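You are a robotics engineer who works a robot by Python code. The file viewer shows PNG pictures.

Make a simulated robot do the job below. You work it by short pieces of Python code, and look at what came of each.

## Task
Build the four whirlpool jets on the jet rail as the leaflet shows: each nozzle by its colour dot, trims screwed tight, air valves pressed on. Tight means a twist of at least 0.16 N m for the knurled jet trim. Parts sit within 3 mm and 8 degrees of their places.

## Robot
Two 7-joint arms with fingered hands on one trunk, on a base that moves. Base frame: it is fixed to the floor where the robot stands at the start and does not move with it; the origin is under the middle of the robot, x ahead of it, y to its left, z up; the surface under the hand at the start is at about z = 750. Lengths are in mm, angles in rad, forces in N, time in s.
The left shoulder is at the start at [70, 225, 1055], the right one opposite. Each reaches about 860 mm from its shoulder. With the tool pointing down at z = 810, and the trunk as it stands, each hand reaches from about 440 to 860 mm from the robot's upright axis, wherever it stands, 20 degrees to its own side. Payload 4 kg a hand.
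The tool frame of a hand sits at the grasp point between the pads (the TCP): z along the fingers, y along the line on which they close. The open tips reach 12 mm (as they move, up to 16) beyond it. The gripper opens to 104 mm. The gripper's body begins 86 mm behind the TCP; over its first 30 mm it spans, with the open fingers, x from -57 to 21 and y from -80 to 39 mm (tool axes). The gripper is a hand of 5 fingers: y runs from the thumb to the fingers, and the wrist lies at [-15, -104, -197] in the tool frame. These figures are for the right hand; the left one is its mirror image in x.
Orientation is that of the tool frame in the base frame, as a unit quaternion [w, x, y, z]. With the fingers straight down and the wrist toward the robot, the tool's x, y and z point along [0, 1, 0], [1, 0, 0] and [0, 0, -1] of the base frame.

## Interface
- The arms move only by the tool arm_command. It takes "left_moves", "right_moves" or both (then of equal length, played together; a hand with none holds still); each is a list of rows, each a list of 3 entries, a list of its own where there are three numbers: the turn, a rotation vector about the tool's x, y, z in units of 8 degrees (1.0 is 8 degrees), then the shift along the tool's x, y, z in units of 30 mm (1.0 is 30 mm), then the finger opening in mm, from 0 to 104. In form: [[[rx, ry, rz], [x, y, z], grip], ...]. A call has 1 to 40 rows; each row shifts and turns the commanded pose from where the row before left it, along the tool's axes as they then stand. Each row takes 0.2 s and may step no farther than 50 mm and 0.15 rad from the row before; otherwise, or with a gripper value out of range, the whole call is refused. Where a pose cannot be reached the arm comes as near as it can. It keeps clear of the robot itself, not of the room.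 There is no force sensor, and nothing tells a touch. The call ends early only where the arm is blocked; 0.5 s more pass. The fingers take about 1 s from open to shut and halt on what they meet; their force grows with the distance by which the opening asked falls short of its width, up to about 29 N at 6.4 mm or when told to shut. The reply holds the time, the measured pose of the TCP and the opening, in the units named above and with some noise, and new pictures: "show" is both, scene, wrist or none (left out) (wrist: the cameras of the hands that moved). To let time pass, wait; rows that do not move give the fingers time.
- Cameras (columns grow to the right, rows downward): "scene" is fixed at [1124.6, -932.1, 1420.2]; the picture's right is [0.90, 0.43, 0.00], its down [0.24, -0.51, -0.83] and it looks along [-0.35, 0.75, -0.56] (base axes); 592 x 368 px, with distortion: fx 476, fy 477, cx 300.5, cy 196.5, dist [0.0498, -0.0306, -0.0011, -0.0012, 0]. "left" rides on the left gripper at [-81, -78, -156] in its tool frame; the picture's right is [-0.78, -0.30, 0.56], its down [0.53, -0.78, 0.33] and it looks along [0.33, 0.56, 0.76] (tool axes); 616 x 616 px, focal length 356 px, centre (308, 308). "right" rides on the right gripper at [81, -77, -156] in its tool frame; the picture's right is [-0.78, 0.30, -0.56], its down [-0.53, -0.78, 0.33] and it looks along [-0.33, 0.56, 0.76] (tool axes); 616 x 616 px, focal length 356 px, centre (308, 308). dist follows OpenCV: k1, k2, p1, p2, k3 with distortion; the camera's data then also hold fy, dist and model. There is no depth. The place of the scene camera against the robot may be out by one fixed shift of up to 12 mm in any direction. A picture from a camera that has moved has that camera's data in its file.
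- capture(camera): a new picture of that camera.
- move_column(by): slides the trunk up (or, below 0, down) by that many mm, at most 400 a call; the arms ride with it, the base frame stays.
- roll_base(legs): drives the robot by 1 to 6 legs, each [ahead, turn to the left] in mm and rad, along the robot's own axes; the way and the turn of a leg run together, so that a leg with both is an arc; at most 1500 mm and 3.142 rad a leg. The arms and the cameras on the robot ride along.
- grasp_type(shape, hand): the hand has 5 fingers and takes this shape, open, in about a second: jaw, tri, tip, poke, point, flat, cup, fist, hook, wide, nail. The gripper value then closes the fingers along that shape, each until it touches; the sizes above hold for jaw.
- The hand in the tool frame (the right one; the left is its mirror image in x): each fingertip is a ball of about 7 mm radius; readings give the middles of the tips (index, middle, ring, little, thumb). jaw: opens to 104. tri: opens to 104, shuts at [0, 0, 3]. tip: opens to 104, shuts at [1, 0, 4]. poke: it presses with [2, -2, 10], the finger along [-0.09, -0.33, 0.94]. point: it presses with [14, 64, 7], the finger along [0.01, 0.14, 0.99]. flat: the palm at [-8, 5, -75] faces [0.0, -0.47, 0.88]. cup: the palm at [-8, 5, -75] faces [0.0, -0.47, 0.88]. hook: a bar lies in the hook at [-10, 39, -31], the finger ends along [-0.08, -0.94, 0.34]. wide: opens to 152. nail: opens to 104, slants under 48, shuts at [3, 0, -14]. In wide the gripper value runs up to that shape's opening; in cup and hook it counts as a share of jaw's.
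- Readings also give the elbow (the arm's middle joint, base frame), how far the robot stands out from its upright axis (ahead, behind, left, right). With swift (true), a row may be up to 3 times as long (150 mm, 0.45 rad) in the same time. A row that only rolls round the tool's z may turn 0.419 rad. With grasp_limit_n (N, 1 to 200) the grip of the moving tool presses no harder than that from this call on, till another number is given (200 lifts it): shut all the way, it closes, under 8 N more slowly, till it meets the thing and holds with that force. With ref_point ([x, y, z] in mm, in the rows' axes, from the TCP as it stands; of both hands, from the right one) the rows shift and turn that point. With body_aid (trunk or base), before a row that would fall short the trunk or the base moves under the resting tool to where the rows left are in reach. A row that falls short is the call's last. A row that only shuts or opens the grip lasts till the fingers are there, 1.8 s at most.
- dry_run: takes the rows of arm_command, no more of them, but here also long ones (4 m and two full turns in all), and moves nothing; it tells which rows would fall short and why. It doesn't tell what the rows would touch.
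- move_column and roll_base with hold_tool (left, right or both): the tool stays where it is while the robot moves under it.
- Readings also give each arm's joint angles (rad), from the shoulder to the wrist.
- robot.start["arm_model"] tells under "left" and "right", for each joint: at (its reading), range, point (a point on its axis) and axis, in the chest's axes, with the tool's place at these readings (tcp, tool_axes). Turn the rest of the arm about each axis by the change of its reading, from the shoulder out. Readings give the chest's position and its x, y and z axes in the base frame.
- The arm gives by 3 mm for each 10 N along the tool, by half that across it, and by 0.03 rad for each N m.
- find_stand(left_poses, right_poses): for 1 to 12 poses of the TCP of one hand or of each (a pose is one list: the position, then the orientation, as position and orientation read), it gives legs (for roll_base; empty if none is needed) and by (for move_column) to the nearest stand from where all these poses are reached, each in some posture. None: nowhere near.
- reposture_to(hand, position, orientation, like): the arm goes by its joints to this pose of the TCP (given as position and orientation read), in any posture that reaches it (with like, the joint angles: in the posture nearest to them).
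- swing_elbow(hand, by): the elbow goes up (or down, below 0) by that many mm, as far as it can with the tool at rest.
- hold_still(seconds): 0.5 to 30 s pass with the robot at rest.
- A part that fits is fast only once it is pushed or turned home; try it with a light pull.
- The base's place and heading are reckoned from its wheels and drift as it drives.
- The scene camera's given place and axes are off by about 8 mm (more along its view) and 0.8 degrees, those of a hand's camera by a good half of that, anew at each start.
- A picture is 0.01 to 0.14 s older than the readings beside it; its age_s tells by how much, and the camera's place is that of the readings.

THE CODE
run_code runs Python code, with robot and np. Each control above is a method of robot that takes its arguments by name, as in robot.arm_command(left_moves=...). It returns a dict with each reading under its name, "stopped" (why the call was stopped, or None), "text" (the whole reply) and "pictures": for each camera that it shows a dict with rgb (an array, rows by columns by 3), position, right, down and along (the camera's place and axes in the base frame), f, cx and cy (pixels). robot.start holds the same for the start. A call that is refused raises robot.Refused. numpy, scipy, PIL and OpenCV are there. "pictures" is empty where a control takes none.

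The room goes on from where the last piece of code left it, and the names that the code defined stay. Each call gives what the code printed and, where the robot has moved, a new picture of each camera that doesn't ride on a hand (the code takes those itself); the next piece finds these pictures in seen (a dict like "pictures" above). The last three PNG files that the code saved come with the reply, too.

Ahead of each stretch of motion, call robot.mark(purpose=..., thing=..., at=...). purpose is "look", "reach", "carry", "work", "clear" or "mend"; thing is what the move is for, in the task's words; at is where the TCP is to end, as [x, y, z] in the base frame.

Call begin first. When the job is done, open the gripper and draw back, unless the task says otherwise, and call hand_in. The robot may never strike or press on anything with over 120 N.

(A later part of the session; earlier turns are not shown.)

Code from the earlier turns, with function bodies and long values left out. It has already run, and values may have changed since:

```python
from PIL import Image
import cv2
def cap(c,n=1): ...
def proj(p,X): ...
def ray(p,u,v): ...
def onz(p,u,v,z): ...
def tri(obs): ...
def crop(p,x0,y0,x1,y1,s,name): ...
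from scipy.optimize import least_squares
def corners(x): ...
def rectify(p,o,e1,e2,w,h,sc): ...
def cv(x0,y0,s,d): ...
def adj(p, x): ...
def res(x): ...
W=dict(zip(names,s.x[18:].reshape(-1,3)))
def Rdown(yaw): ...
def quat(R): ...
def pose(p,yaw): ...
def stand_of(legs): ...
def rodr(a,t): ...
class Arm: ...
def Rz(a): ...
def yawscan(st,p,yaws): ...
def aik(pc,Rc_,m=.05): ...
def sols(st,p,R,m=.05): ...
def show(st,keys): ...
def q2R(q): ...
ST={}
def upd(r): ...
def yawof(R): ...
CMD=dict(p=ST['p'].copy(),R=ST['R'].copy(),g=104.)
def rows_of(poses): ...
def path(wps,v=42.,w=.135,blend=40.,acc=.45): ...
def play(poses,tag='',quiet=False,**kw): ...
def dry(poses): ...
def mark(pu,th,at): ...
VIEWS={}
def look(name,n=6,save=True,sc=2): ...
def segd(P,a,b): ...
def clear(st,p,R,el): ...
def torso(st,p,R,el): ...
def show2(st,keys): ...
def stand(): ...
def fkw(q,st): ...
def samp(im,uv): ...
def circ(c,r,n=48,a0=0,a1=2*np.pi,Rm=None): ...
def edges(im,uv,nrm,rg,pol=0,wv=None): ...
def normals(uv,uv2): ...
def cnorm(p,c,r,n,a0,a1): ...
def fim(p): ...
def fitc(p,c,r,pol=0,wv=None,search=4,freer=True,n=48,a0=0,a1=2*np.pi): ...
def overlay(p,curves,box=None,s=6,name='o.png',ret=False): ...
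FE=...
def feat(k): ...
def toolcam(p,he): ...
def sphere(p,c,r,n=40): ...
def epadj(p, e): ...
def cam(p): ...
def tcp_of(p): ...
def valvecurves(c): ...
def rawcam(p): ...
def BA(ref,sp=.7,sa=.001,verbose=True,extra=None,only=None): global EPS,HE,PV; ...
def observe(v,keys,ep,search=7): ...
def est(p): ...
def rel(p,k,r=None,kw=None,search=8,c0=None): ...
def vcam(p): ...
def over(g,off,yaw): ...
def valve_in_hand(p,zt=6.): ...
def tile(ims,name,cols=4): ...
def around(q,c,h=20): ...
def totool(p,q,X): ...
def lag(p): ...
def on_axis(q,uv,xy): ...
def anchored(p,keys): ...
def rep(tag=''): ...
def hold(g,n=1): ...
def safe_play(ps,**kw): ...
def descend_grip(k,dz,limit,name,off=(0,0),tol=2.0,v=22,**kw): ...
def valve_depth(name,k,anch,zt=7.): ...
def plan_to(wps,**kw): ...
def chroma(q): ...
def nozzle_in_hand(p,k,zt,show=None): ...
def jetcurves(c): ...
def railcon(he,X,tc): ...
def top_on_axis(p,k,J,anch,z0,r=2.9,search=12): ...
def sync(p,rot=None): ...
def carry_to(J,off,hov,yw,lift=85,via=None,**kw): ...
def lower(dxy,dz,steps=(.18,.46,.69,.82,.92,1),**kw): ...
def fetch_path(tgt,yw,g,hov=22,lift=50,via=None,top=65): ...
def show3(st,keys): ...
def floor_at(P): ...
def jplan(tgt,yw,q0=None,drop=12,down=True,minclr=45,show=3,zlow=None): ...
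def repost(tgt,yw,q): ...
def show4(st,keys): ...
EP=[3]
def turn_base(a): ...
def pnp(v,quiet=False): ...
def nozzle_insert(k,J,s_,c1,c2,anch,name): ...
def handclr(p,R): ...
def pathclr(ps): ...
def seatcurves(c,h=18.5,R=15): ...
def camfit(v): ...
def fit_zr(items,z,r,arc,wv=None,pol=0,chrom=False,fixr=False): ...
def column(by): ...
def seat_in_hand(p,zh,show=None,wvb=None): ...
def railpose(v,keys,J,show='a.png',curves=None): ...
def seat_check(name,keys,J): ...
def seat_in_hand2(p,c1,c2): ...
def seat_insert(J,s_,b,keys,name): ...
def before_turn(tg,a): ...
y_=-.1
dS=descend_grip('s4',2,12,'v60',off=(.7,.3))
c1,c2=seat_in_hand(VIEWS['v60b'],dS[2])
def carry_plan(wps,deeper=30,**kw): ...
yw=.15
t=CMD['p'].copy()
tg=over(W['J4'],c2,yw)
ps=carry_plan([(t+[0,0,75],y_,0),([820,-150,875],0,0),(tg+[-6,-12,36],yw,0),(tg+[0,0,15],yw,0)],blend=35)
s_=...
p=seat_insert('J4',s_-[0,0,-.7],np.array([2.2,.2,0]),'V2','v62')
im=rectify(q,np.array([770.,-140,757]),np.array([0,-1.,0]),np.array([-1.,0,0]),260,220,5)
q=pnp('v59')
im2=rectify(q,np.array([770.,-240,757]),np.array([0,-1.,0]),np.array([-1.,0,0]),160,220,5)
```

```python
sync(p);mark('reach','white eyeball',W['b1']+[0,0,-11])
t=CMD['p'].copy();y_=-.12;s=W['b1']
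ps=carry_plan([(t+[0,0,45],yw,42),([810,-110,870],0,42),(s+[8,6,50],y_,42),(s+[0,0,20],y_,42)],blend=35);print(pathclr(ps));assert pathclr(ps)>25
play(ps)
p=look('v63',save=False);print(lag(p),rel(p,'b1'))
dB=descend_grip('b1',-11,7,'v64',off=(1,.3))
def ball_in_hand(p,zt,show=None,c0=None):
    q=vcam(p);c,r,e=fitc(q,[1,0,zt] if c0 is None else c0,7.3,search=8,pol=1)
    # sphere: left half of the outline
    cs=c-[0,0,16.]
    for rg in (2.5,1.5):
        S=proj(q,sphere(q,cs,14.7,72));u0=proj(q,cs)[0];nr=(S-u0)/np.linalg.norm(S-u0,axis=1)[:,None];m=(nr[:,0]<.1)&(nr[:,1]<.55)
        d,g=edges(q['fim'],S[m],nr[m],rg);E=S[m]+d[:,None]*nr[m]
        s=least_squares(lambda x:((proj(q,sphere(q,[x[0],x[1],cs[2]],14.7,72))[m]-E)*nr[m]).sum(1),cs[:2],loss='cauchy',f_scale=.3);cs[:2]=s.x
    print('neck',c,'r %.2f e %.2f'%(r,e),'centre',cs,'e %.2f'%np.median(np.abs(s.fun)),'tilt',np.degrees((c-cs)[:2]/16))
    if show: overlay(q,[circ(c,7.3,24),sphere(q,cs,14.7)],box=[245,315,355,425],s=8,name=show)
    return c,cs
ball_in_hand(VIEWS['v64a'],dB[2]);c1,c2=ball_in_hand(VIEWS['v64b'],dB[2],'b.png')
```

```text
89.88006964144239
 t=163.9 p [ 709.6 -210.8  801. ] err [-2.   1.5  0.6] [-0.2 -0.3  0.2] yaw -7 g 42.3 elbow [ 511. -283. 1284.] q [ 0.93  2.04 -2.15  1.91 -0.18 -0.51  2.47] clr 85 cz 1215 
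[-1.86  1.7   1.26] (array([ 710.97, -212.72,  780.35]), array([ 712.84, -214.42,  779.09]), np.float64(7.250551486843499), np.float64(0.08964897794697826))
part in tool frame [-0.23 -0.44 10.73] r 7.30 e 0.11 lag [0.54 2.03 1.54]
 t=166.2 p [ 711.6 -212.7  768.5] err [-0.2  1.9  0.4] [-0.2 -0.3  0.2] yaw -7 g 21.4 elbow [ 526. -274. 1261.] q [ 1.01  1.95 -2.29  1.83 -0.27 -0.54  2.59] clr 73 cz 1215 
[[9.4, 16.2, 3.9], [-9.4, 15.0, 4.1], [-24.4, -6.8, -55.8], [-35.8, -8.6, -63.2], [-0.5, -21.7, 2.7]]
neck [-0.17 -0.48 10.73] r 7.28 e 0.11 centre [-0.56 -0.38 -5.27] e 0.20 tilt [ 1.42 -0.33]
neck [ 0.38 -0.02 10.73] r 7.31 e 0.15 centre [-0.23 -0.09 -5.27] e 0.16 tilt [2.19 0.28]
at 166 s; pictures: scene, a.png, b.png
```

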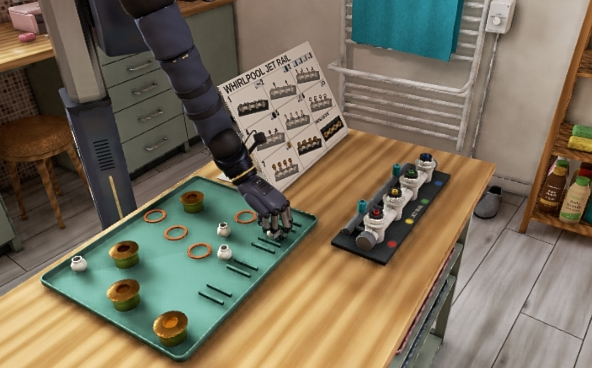

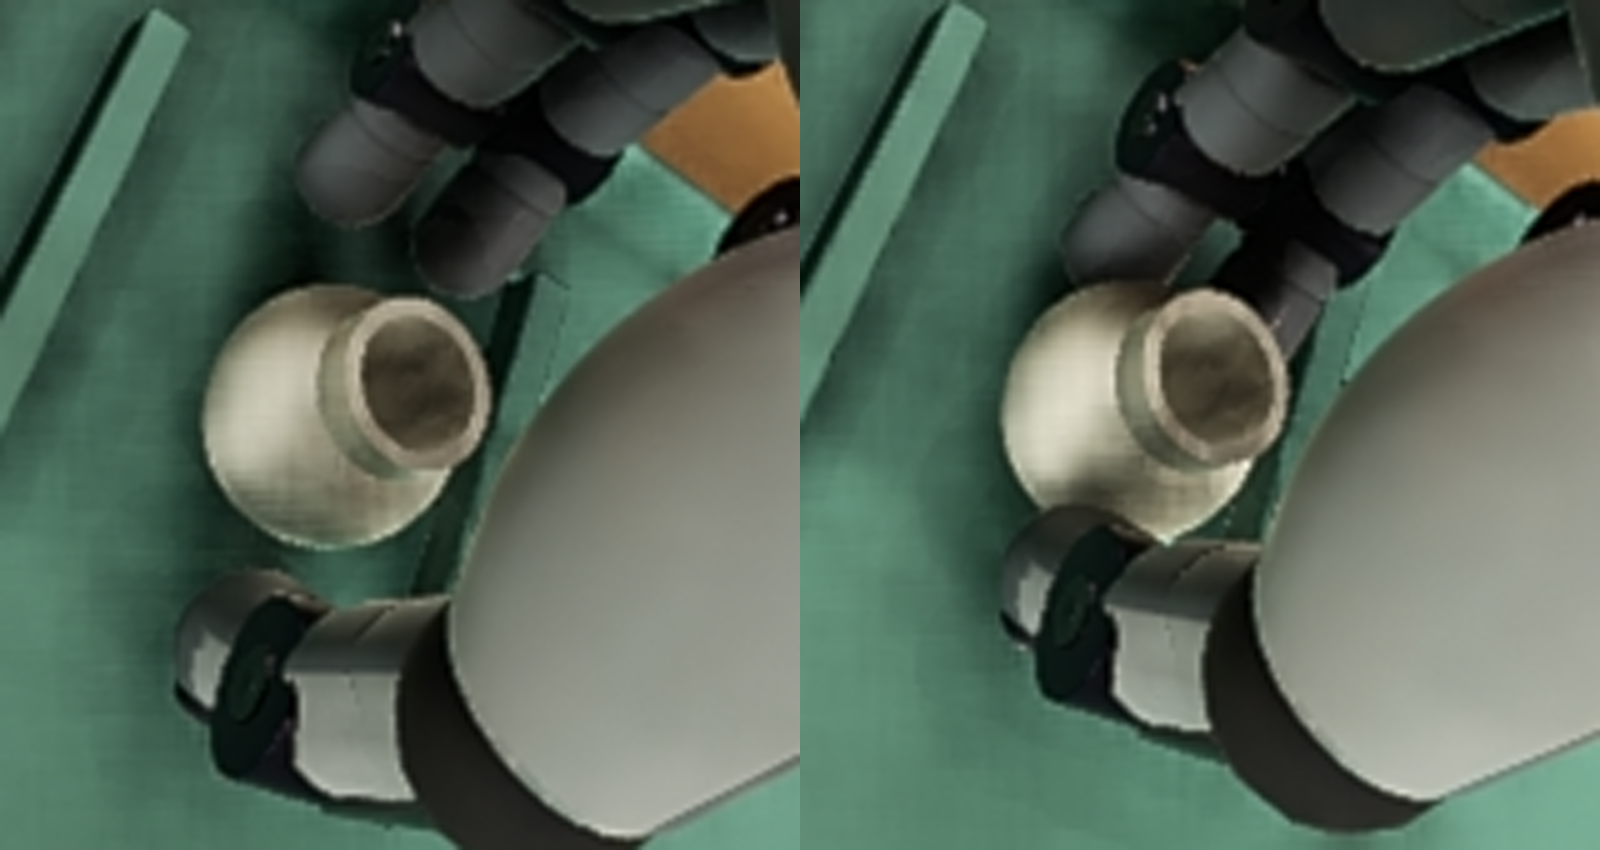

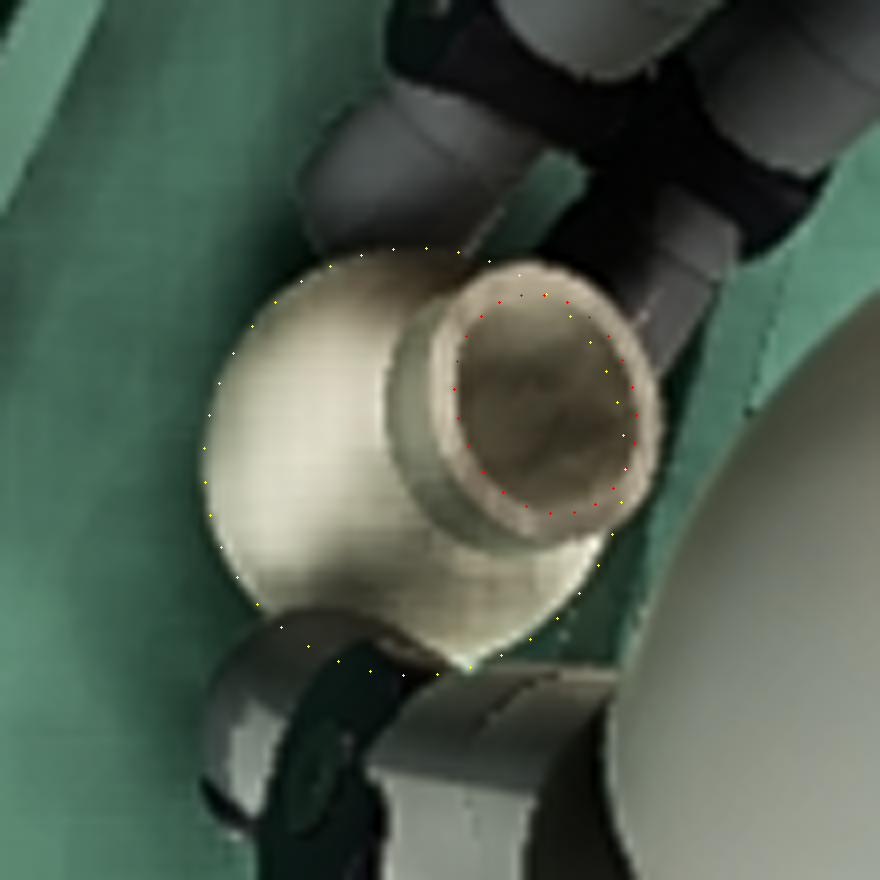

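```python
def ball_carry(J,keys,name,yw,via,deeper=16):
    mark('carry','white eyeball',W[J]+[0,0,20])
    t=CMD['p'].copy();y0=yawof(CMD['R']);bot=c2-[0,0,11];tg=over(W[J],bot,yw);d=(np.array(via[-1][0])-tg)[:2];d/=np.linalg.norm(d)
    ps=carry_plan([(t+[0,0,70],y0,0)]+via+[(tg+np.r_[10*d,44],yw,0),(tg+[0,0,17],yw,0)],deeper=deeper,blend=35);assert pathclr(ps)>25
    play(ps);p=look(name,save=False);print(lag(p))
    n,cs=ball_in_hand(p,c1[2],c0=c1);s_=railpose(name,keys,J,show='b.png',curves=[circ(n,7.3,24),sphere(vcam(p),cs,14.7)]);return s_,n,cs
s_,n,cs=ball_carry('J4','V2','v65',.15,[([830,-70,878],0,0)])
```

```text
t=169.5 p [962.2 148.  852.6] err [-0.4  0.4 -1.6] [-0.4  0.1 -0.2] yaw 8 g 19.9 elbow [ 626.  -75. 1093.] q [ 0.68  1.06 -0.64  1.03  0.74 -0.96  0.78] clr 69 cz 1216 
[-0.33  0.51 -1.6 ]
neck [ 1.29  0.54 10.73] r 7.38 e 0.07 centre [ 0.48  0.13 -5.27] e 0.10 tilt [2.9  1.46]
v65  V2(-1.0,-0.6 r4.40 e0.11)
pnp shift [ 1.03  0.6  -0.02] res px [-0. -0.]
J4 in tool [ -1.07  -0.86 -31.65]
at 169 s; pictures: scene, b.png
```

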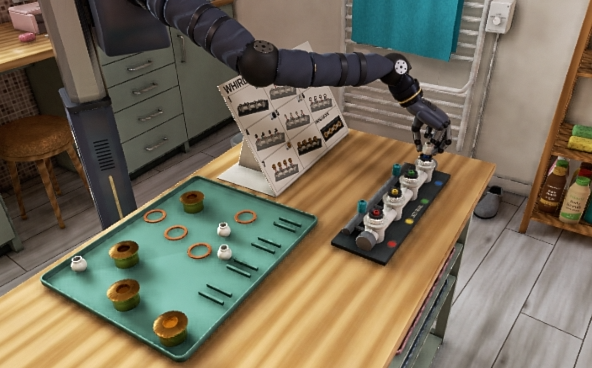

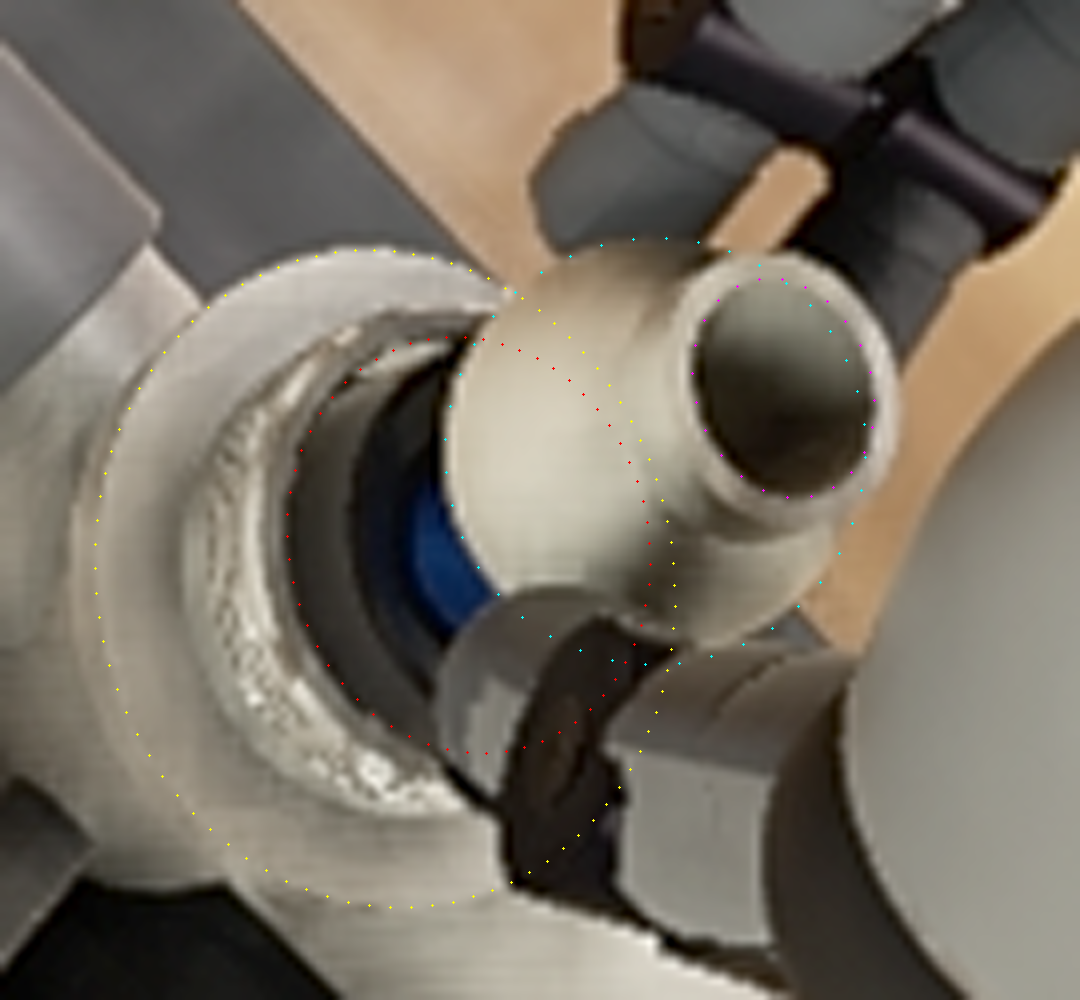

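```python
def ball_set(J,s_,n,cs,keys,name):
    l0=lag(VIEWS[list(VIEWS)[-1]]);bot=cs-[.2,.1,11];lower((s_-bot)[:2],bot[2]-s_[2]-3.2,steps=(.15,.45,.75,.92,1))
    p=look(name+'a',save=False);print('lag change',lag(p)-l0);n2,cs2=ball_in_hand(p,n[2],c0=n);s2=railpose(name+'a',keys,J,show=None);print('bottom over rim',bot[2]-s2[2])
    if bot[2]-s2[2]>6.5 or np.linalg.norm(n2-n)>2.2: crop(p,215,315,350,440,8,'b.png');raise RuntimeError('stands high')
    mark('clear','white eyeball',CMD['p']+[0,0,40]);play(hold(42),quiet=True)
    p=look(name+'b',save=False);s2=railpose(name+'b',keys,J,show=None);n3,cs3=ball_in_hand(p,s2[2]+30.4,c0=s2+[0,0,30.4]);print('neck off axis',(n3-s2)[:2],'centre off axis',(cs3-s2)[:2])
    qv=vcam(p);overlay(qv,[circ(s2+[0,0,30.4],7.3,24),sphere(qv,s2+[0,0,14.4],14.7),circ(s2-[0,0,12],26,90)],box=[225,320,350,430],s=7,name='b.png');return p
p=ball_set('J4',s_,n,cs,'V2','v66')
```

```text
t=170.6 p [962.1 147.1 841.6] err [ 0.7  0.5 -0.4] [-0.4 -0.3 -0.4] yaw 8 g 19.9 elbow [ 625.  -78. 1090.] q [ 0.66  1.05 -0.64  1.02  0.73 -0.93  0.79] clr 67 cz 1216 
lag change [ 0.71 -0.33  1.11]
neck [ 1.27  0.01 10.73] r 7.36 e 0.07 centre [ 0.72 -0.02 -5.27] e 0.18 tilt [1.96 0.11]
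v66a  V2(-0.5,-0.9 r4.43 e0.08)
pnp shift [ 0.55  0.88 -0.04] res px [-0. -0.]
J4 in tool [ -0.03   0.03 -20.55]
bottom over rim 4.278922046087473
v66b  V2(-0.5,-1.0 r4.41 e0.08)
pnp shift [ 0.45  0.94 -0.05] res px [-0. -0.]
J4 in tool [  0.15  -0.15 -20.03]
neck [ 1.52 -1.09 10.37] r 7.30 e 0.11 centre [ 0.85 -0.54 -5.63] e 0.14 tilt [ 2.39 -1.98]
neck off axis [ 1.37 -0.95] centre off axis [ 0.7 -0.4]
at 172 s; pictures: scene, b.png
```

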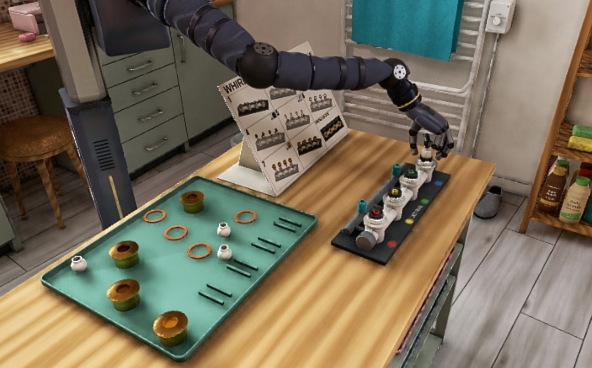

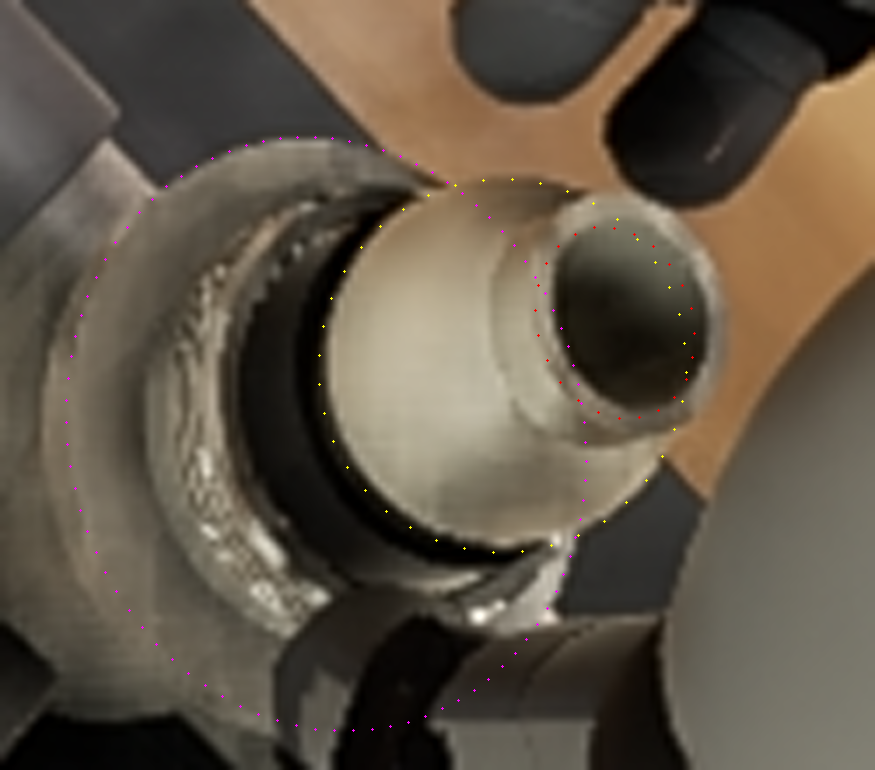

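```python
import inspect
print(FE)
p=look('v67')
ps_=cap('scene',4)
Image.fromarray(ps_['rgb']).resize((592*2,368*2),Image.BICUBIC).save('s.png')
rep()
```

```text
{'v': (4.3, {'wv': [0, 0.7, 0.7]}), 'b': (7.1, {'pol': 1}), 'r': (25.3, {'wv': [-0.8, 0.3, 0.3]}), 'J': (15.8, {'pol': 1}), 't': (12.4, {'pol': 1}), 'P': (4.8, {'pol': -1}), 'V': (4.35, {'wv': [0, 0.7, 0.7]}), 's': (7.6, {'pol': 1})}
 t=172.1 p [962.  147.2 841.1] err [ 0.6  0.6 -0.9] [-0.4 -0.3 -0.2] yaw 8 g 40.5 elbow [ 625.  -78. 1090.] q [ 0.66  1.05 -0.64  1.02  0.73 -0.93  0.79] clr 67 cz 1216
at 172 s; pictures: w.png, s.png
```

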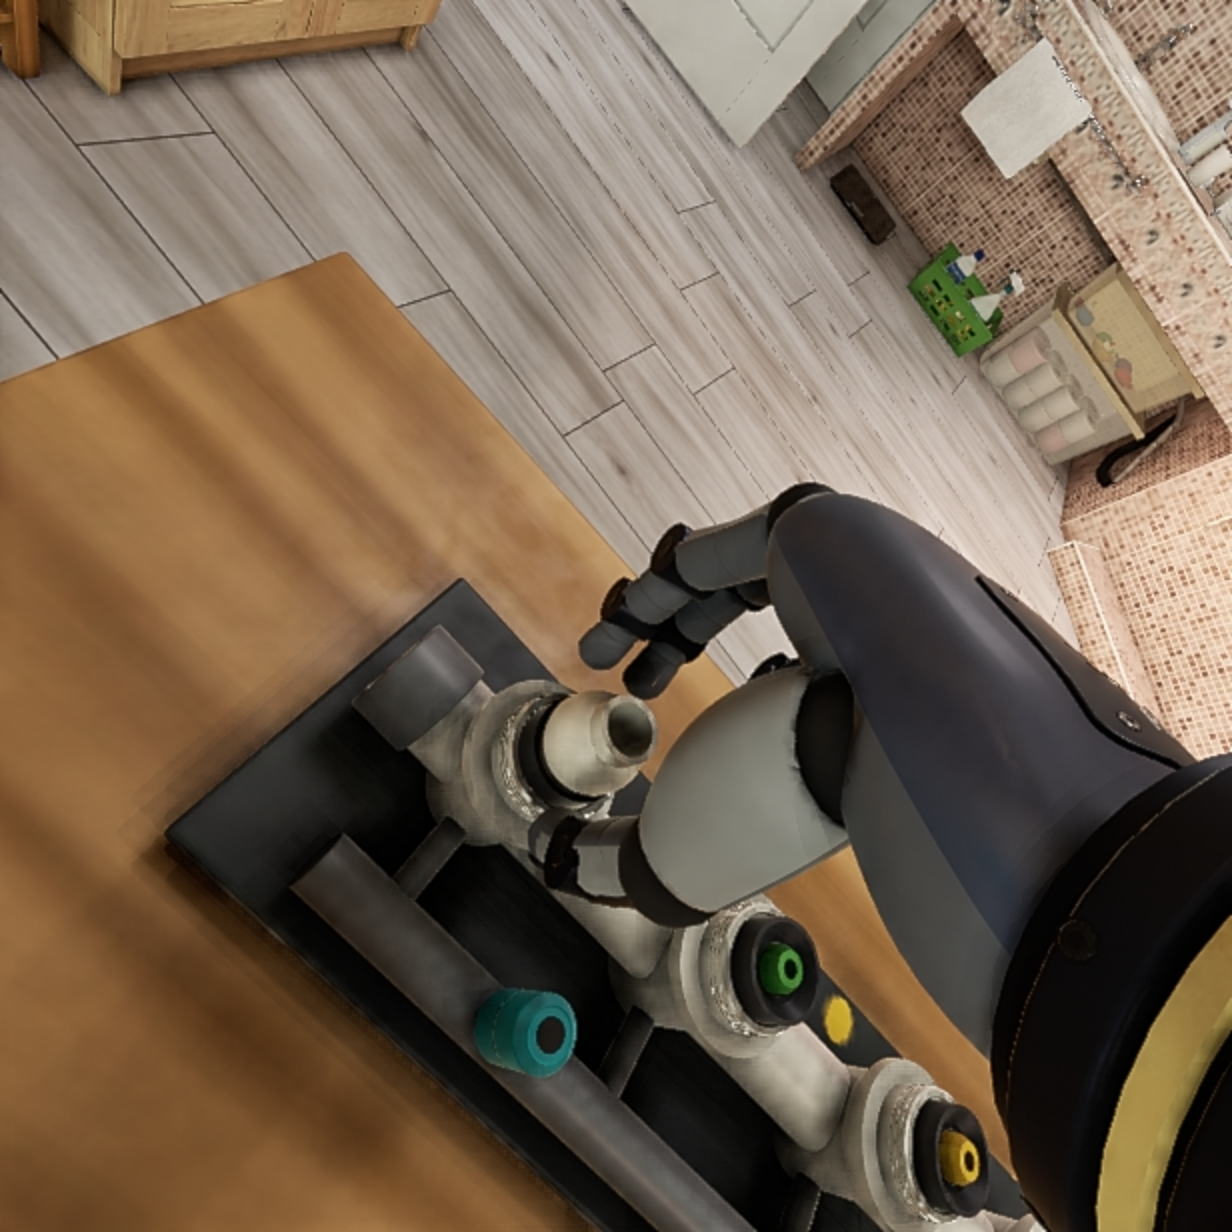

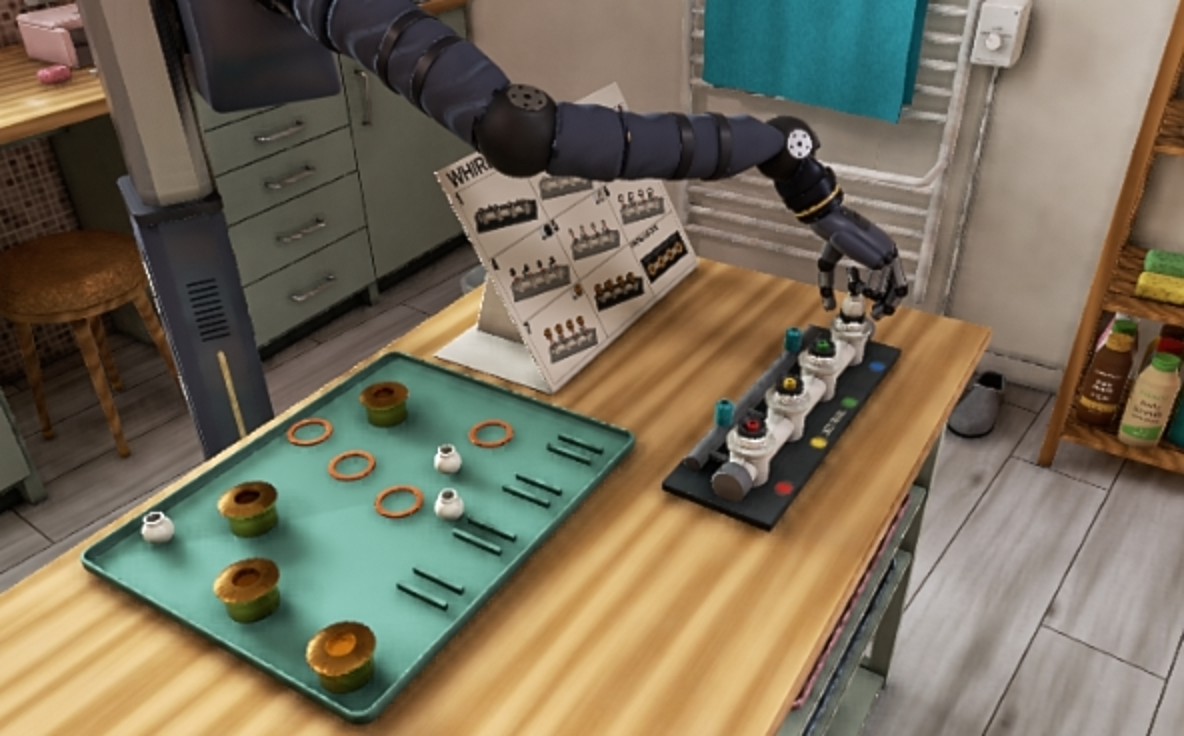

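```python
sync(p)
t=CMD['p'].copy();yw=yawof(CMD['R']);s=W['b3'];y_=-.07
mark('reach','white eyeball',s+[0,0,-11])
ps=carry_plan([(t+[0,0,48],yw,42),([800,-110,892],0,42),(s+[8,6,50],y_,42),(s+[0,0,20],y_,42)],blend=35)
print(len(ps),pathclr(ps))
if ps is not None and pathclr(ps)>25:
    play(ps);p=look('v68');print(rel(p,'b3'),lag(p))
```

```text
17 125.85766149034501
 t=176.1 p [ 650.4 -317.5  803.4] err [-0.4  1.2  3. ] [-0.4 -0.2  0. ] yaw -4 g 40.5 elbow [ 375. -343. 1261.] q [ 1.33  2.44 -2.4   1.78 -0.26 -0.19  2.08] clr 147 cz 1218 
(array([ 651.54, -319.45,  780.37]), array([ 651.82, -321.01,  777.48]), np.float64(7.254219228689299), np.float64(0.07704468394444468)) [-0.28  1.56  2.88]
at 176 s; pictures: scene, w.png
```

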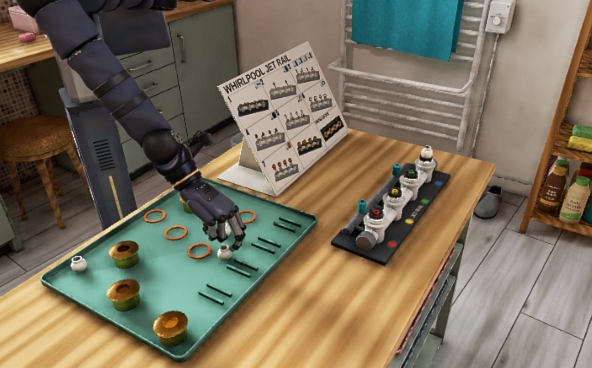

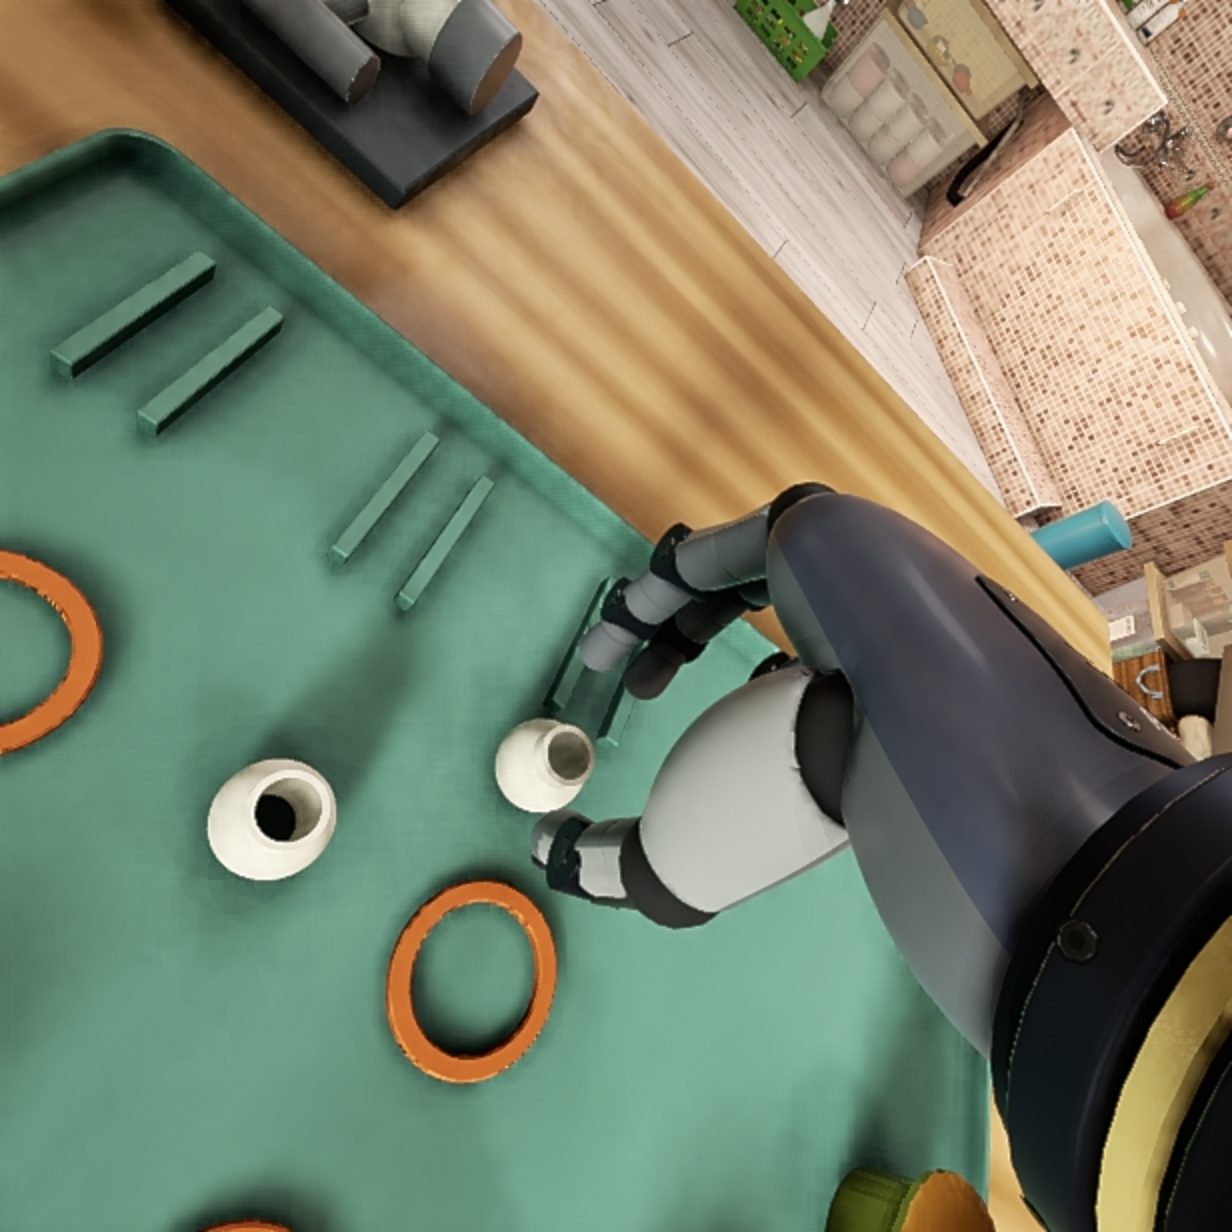

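```python
dB=descend_grip('b3',-11,7,'v69',off=(1,.3))
c1,c2=ball_in_hand(VIEWS['v69b'],dB[2],show='b.png');rep()
```

```text
part in tool frame [1.52 0.21 5.44] r 7.30 e 0.10 lag [-1.05  1.13  8.44]
 t=178.4 p [ 653.  -320.6  774. ] err [2.2 0.6 7.5] [-0.6 -1.5 -0.1] yaw -4 g 24.0 elbow [ 367. -347. 1226.] q [ 1.48  2.45 -2.48  1.7  -0.3  -0.19  2.04] clr 144 cz 1216 
[[9.3, 23.6, 4.8], [-9.1, 18.2, 4.5], [-25.4, -6.5, -56.1], [-35.7, -7.9, -62.1], [1.0, -19.3, 2.0]]
neck [3.54 2.46 5.44] r 7.22 e 0.11 centre [  2.62   2.62 -10.56] e 0.14 tilt [ 3.31 -0.57]
 t=178.4 p [ 653.  -320.6  774. ] err [2.2 0.6 7.5] [-0.6 -1.5 -0.1] yaw -4 g 24.0 elbow [ 367. -347. 1226.] q [ 1.48  2.45 -2.48  1.7  -0.3  -0.19  2.04] clr 144 cz 1216
at 178 s; pictures: scene, a.png, b.png
```

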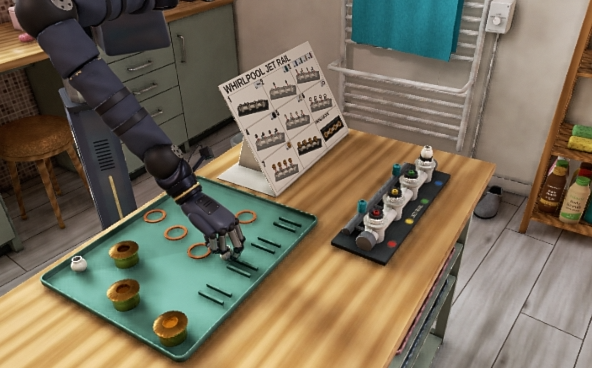

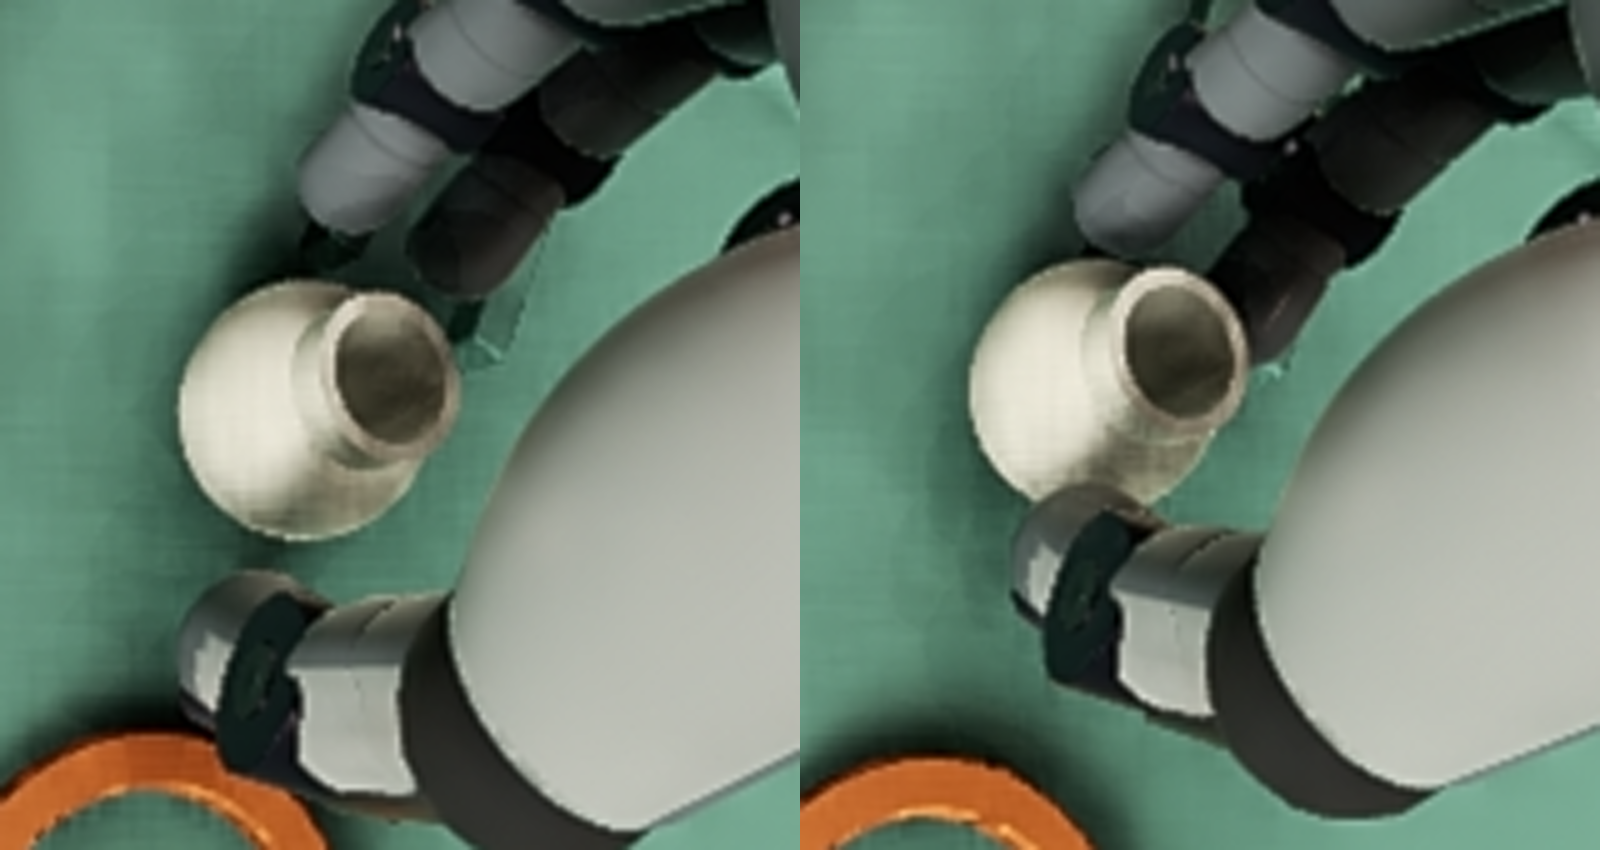

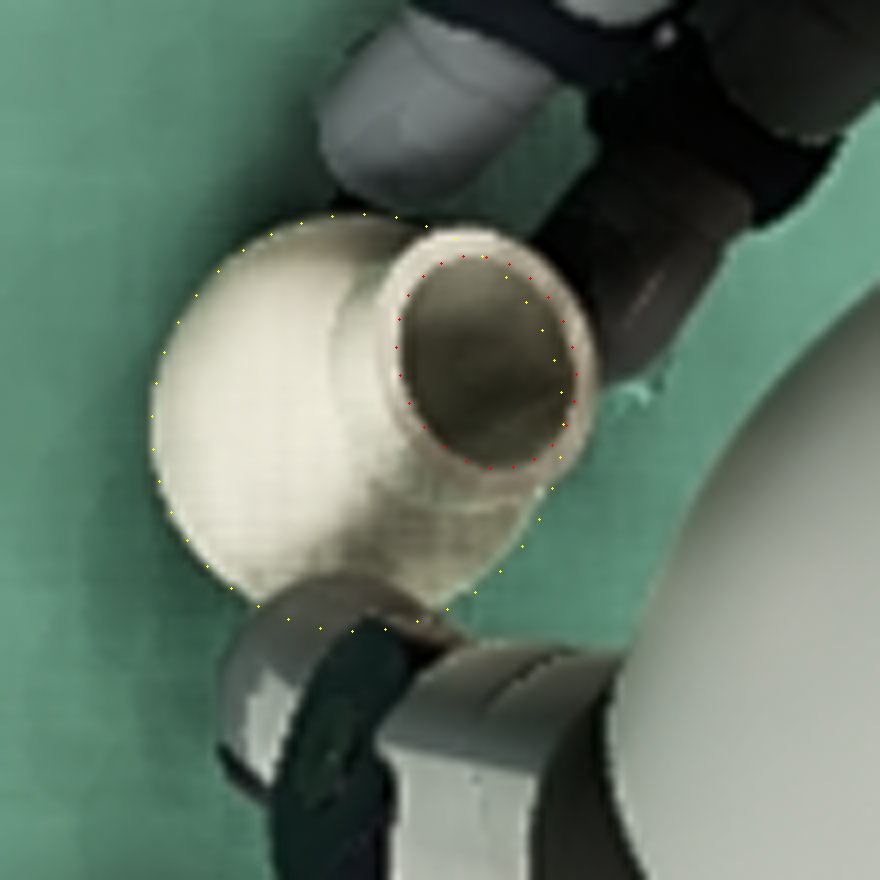

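```python
mark('carry','white eyeball',W['J3']+[0,0,20])
lower((0,0),-9,steps=(.4,.8,1))
p=look('v70',save=False);print(lag(p),ST['r']['right_fingertips'])
c1,c2=ball_in_hand(p,c1[2],show='b.png',c0=c1)
```

```text
t=179.5 p [ 650.5 -320.6  776.5] err [-0.3  0.6  1. ] [-0.4 -0.2  0. ] yaw -4 g 22.5 elbow [ 378. -346. 1235.] q [ 1.44  2.43 -2.47  1.71 -0.28 -0.18  2.05] clr 146 cz 1217 
[-0.46  0.54  0.71] [[9.4, 18.0, 4.4], [-7.8, 17.2, 2.7], [-24.7, -7.3, -58.7], [-35.0, -8.1, -65.0], [-0.3, -18.8, 2.0]]
neck [2.34 1.42 5.44] r 7.15 e 0.11 centre [  1.04   1.17 -10.56] e 0.15 tilt [4.64 0.87]
at 179 s; pictures: scene, b.png
```

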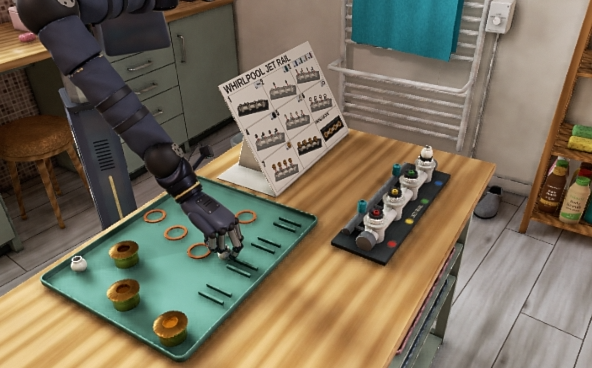

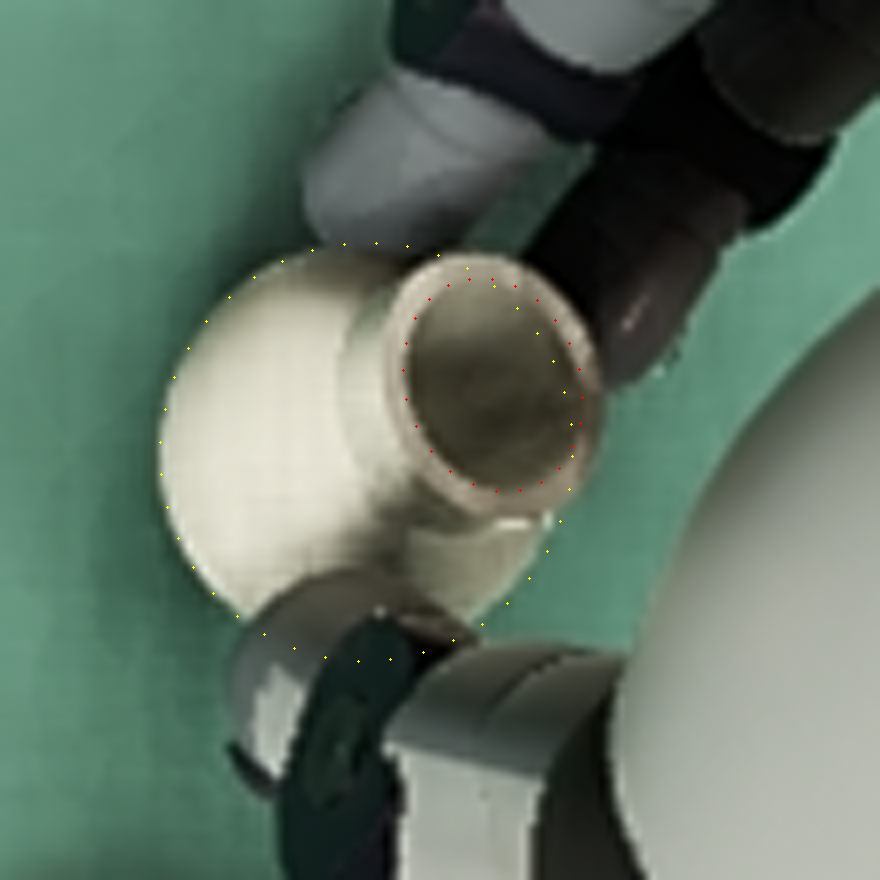

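```python
q=cam(VIEWS['v68'])
ims=[]
for z in (753.3,760):
    im=rectify(q,np.array([720,-270,z]),np.array([0,-1,0.]),np.array([-1,0,0.]),100,110,8).copy()
    for k in range(0,110,10):
        cv2.line(im,(0,k*8),(12,k*8),(255,255,0),1);cv2.putText(im,str(720-k),(14,k*8+5),0,.45,(255,255,0))
    for k in range(0,100,10):
        cv2.line(im,(k*8,0),(k*8,12),(255,255,0),1);cv2.putText(im,str(-270-k),(k*8-18,26),0,.45,(255,255,0))
    ims.append(im)
Image.fromarray(np.hstack(ims)).save('a.png')
print(est(p)[0], rel(p,'b3'))
```

```text
[ 650.34 -320.7   776.2 ] (array([ 653.36, -320.12,  780.37]), array([ 653.82, -320.66,  779.65]), np.float64(7.2190995496321655), np.float64(0.06967193009993536))
at 179 s; pictures: a.png
```

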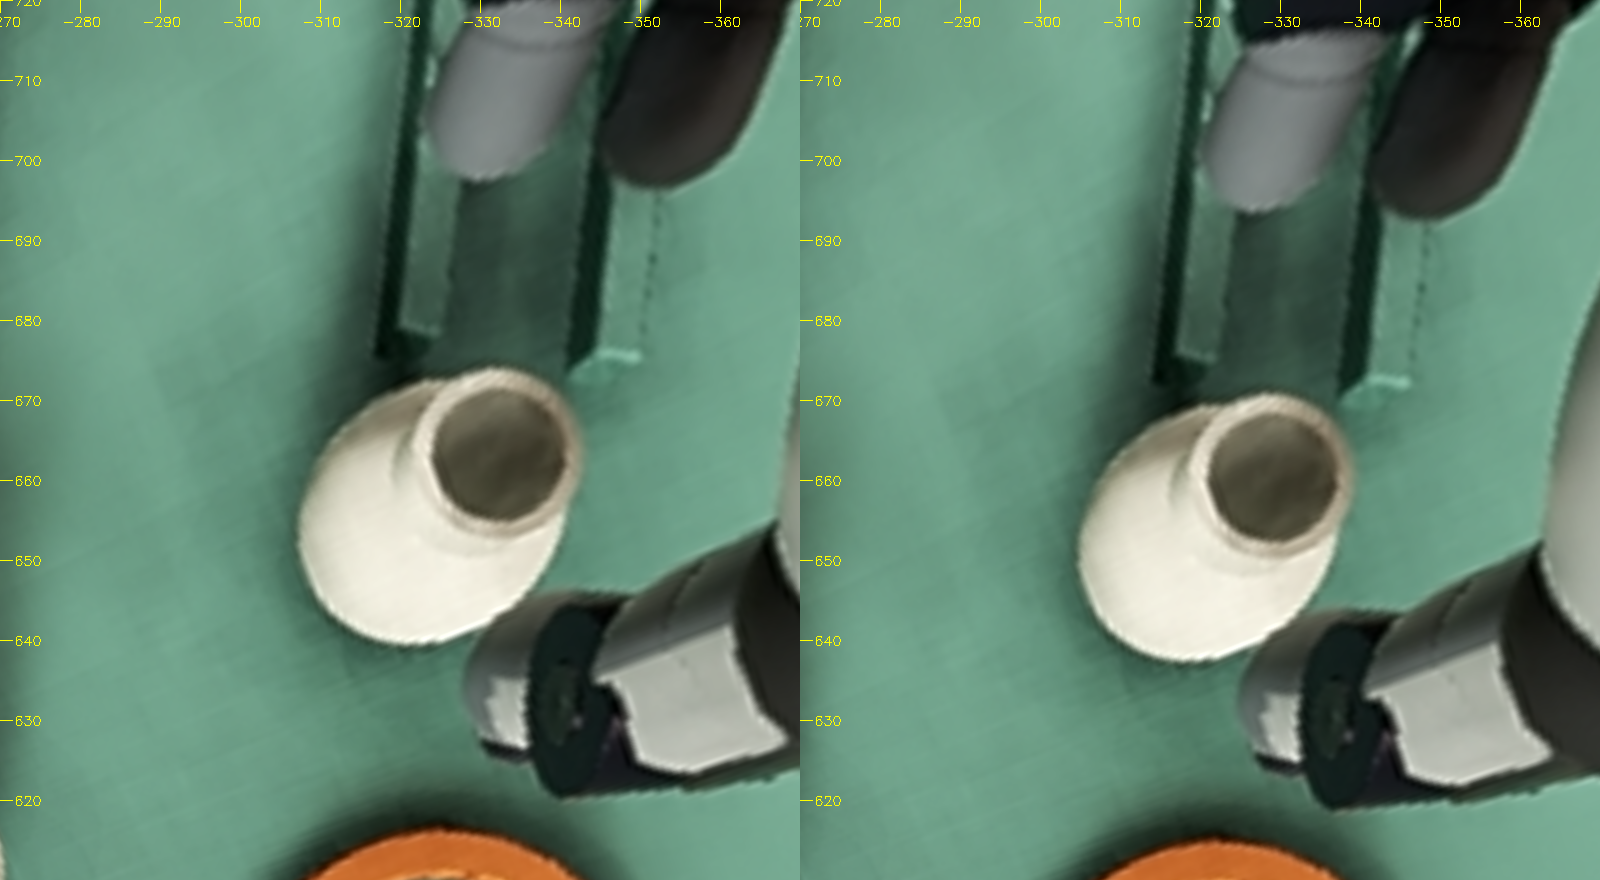

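```python
t=CMD['p'].copy();yw=yawof(CMD['R'])
mark('mend','white eyeball',t+[-11,2,-6])
R=CMD['R']
play([(t+[-1,0,2.5],R,0),(t+[-5.5,1,3.5],R,0),(t+[-10,2,2.5],R,0),(t+[-11,2,0],R,0),(t+[-11,2,-1.5],R,0)],quiet=True)
p=look('v71',save=False);print(lag(p));n,cs=ball_in_hand(p,c1[2],c0=c1)
play(hold(37),quiet=True)
p=look('v71b',save=False);print(lag(p))
W['b3']=W['b3']+[-10,1,0];print(rel(p,'b3'));rep()
crop(p,220,280,400,470,6,'a.png')
```

```text
[-0.88  1.09  1.66]
neck [1.76 1.53 5.44] r 7.12 e 0.11 centre [  0.79   1.21 -10.56] e 0.12 tilt [3.47 1.16]
[-0.59  1.19  1.41]
(array([ 640.43, -317.26,  780.37]), array([ 641.02, -318.45,  778.96]), np.float64(7.163962180088256), np.float64(0.14746154210067242))
 t=182.4 p [ 639.3 -318.   775.5] err [-0.5  1.2  1.5] [-0.4 -0.2  0. ] yaw -4 g 35.7 elbow [ 365. -343. 1233.] q [ 1.43  2.45 -2.48  1.75 -0.34 -0.2   2.09] clr 142 cz 1214
at 182 s; pictures: scene, a.png
```

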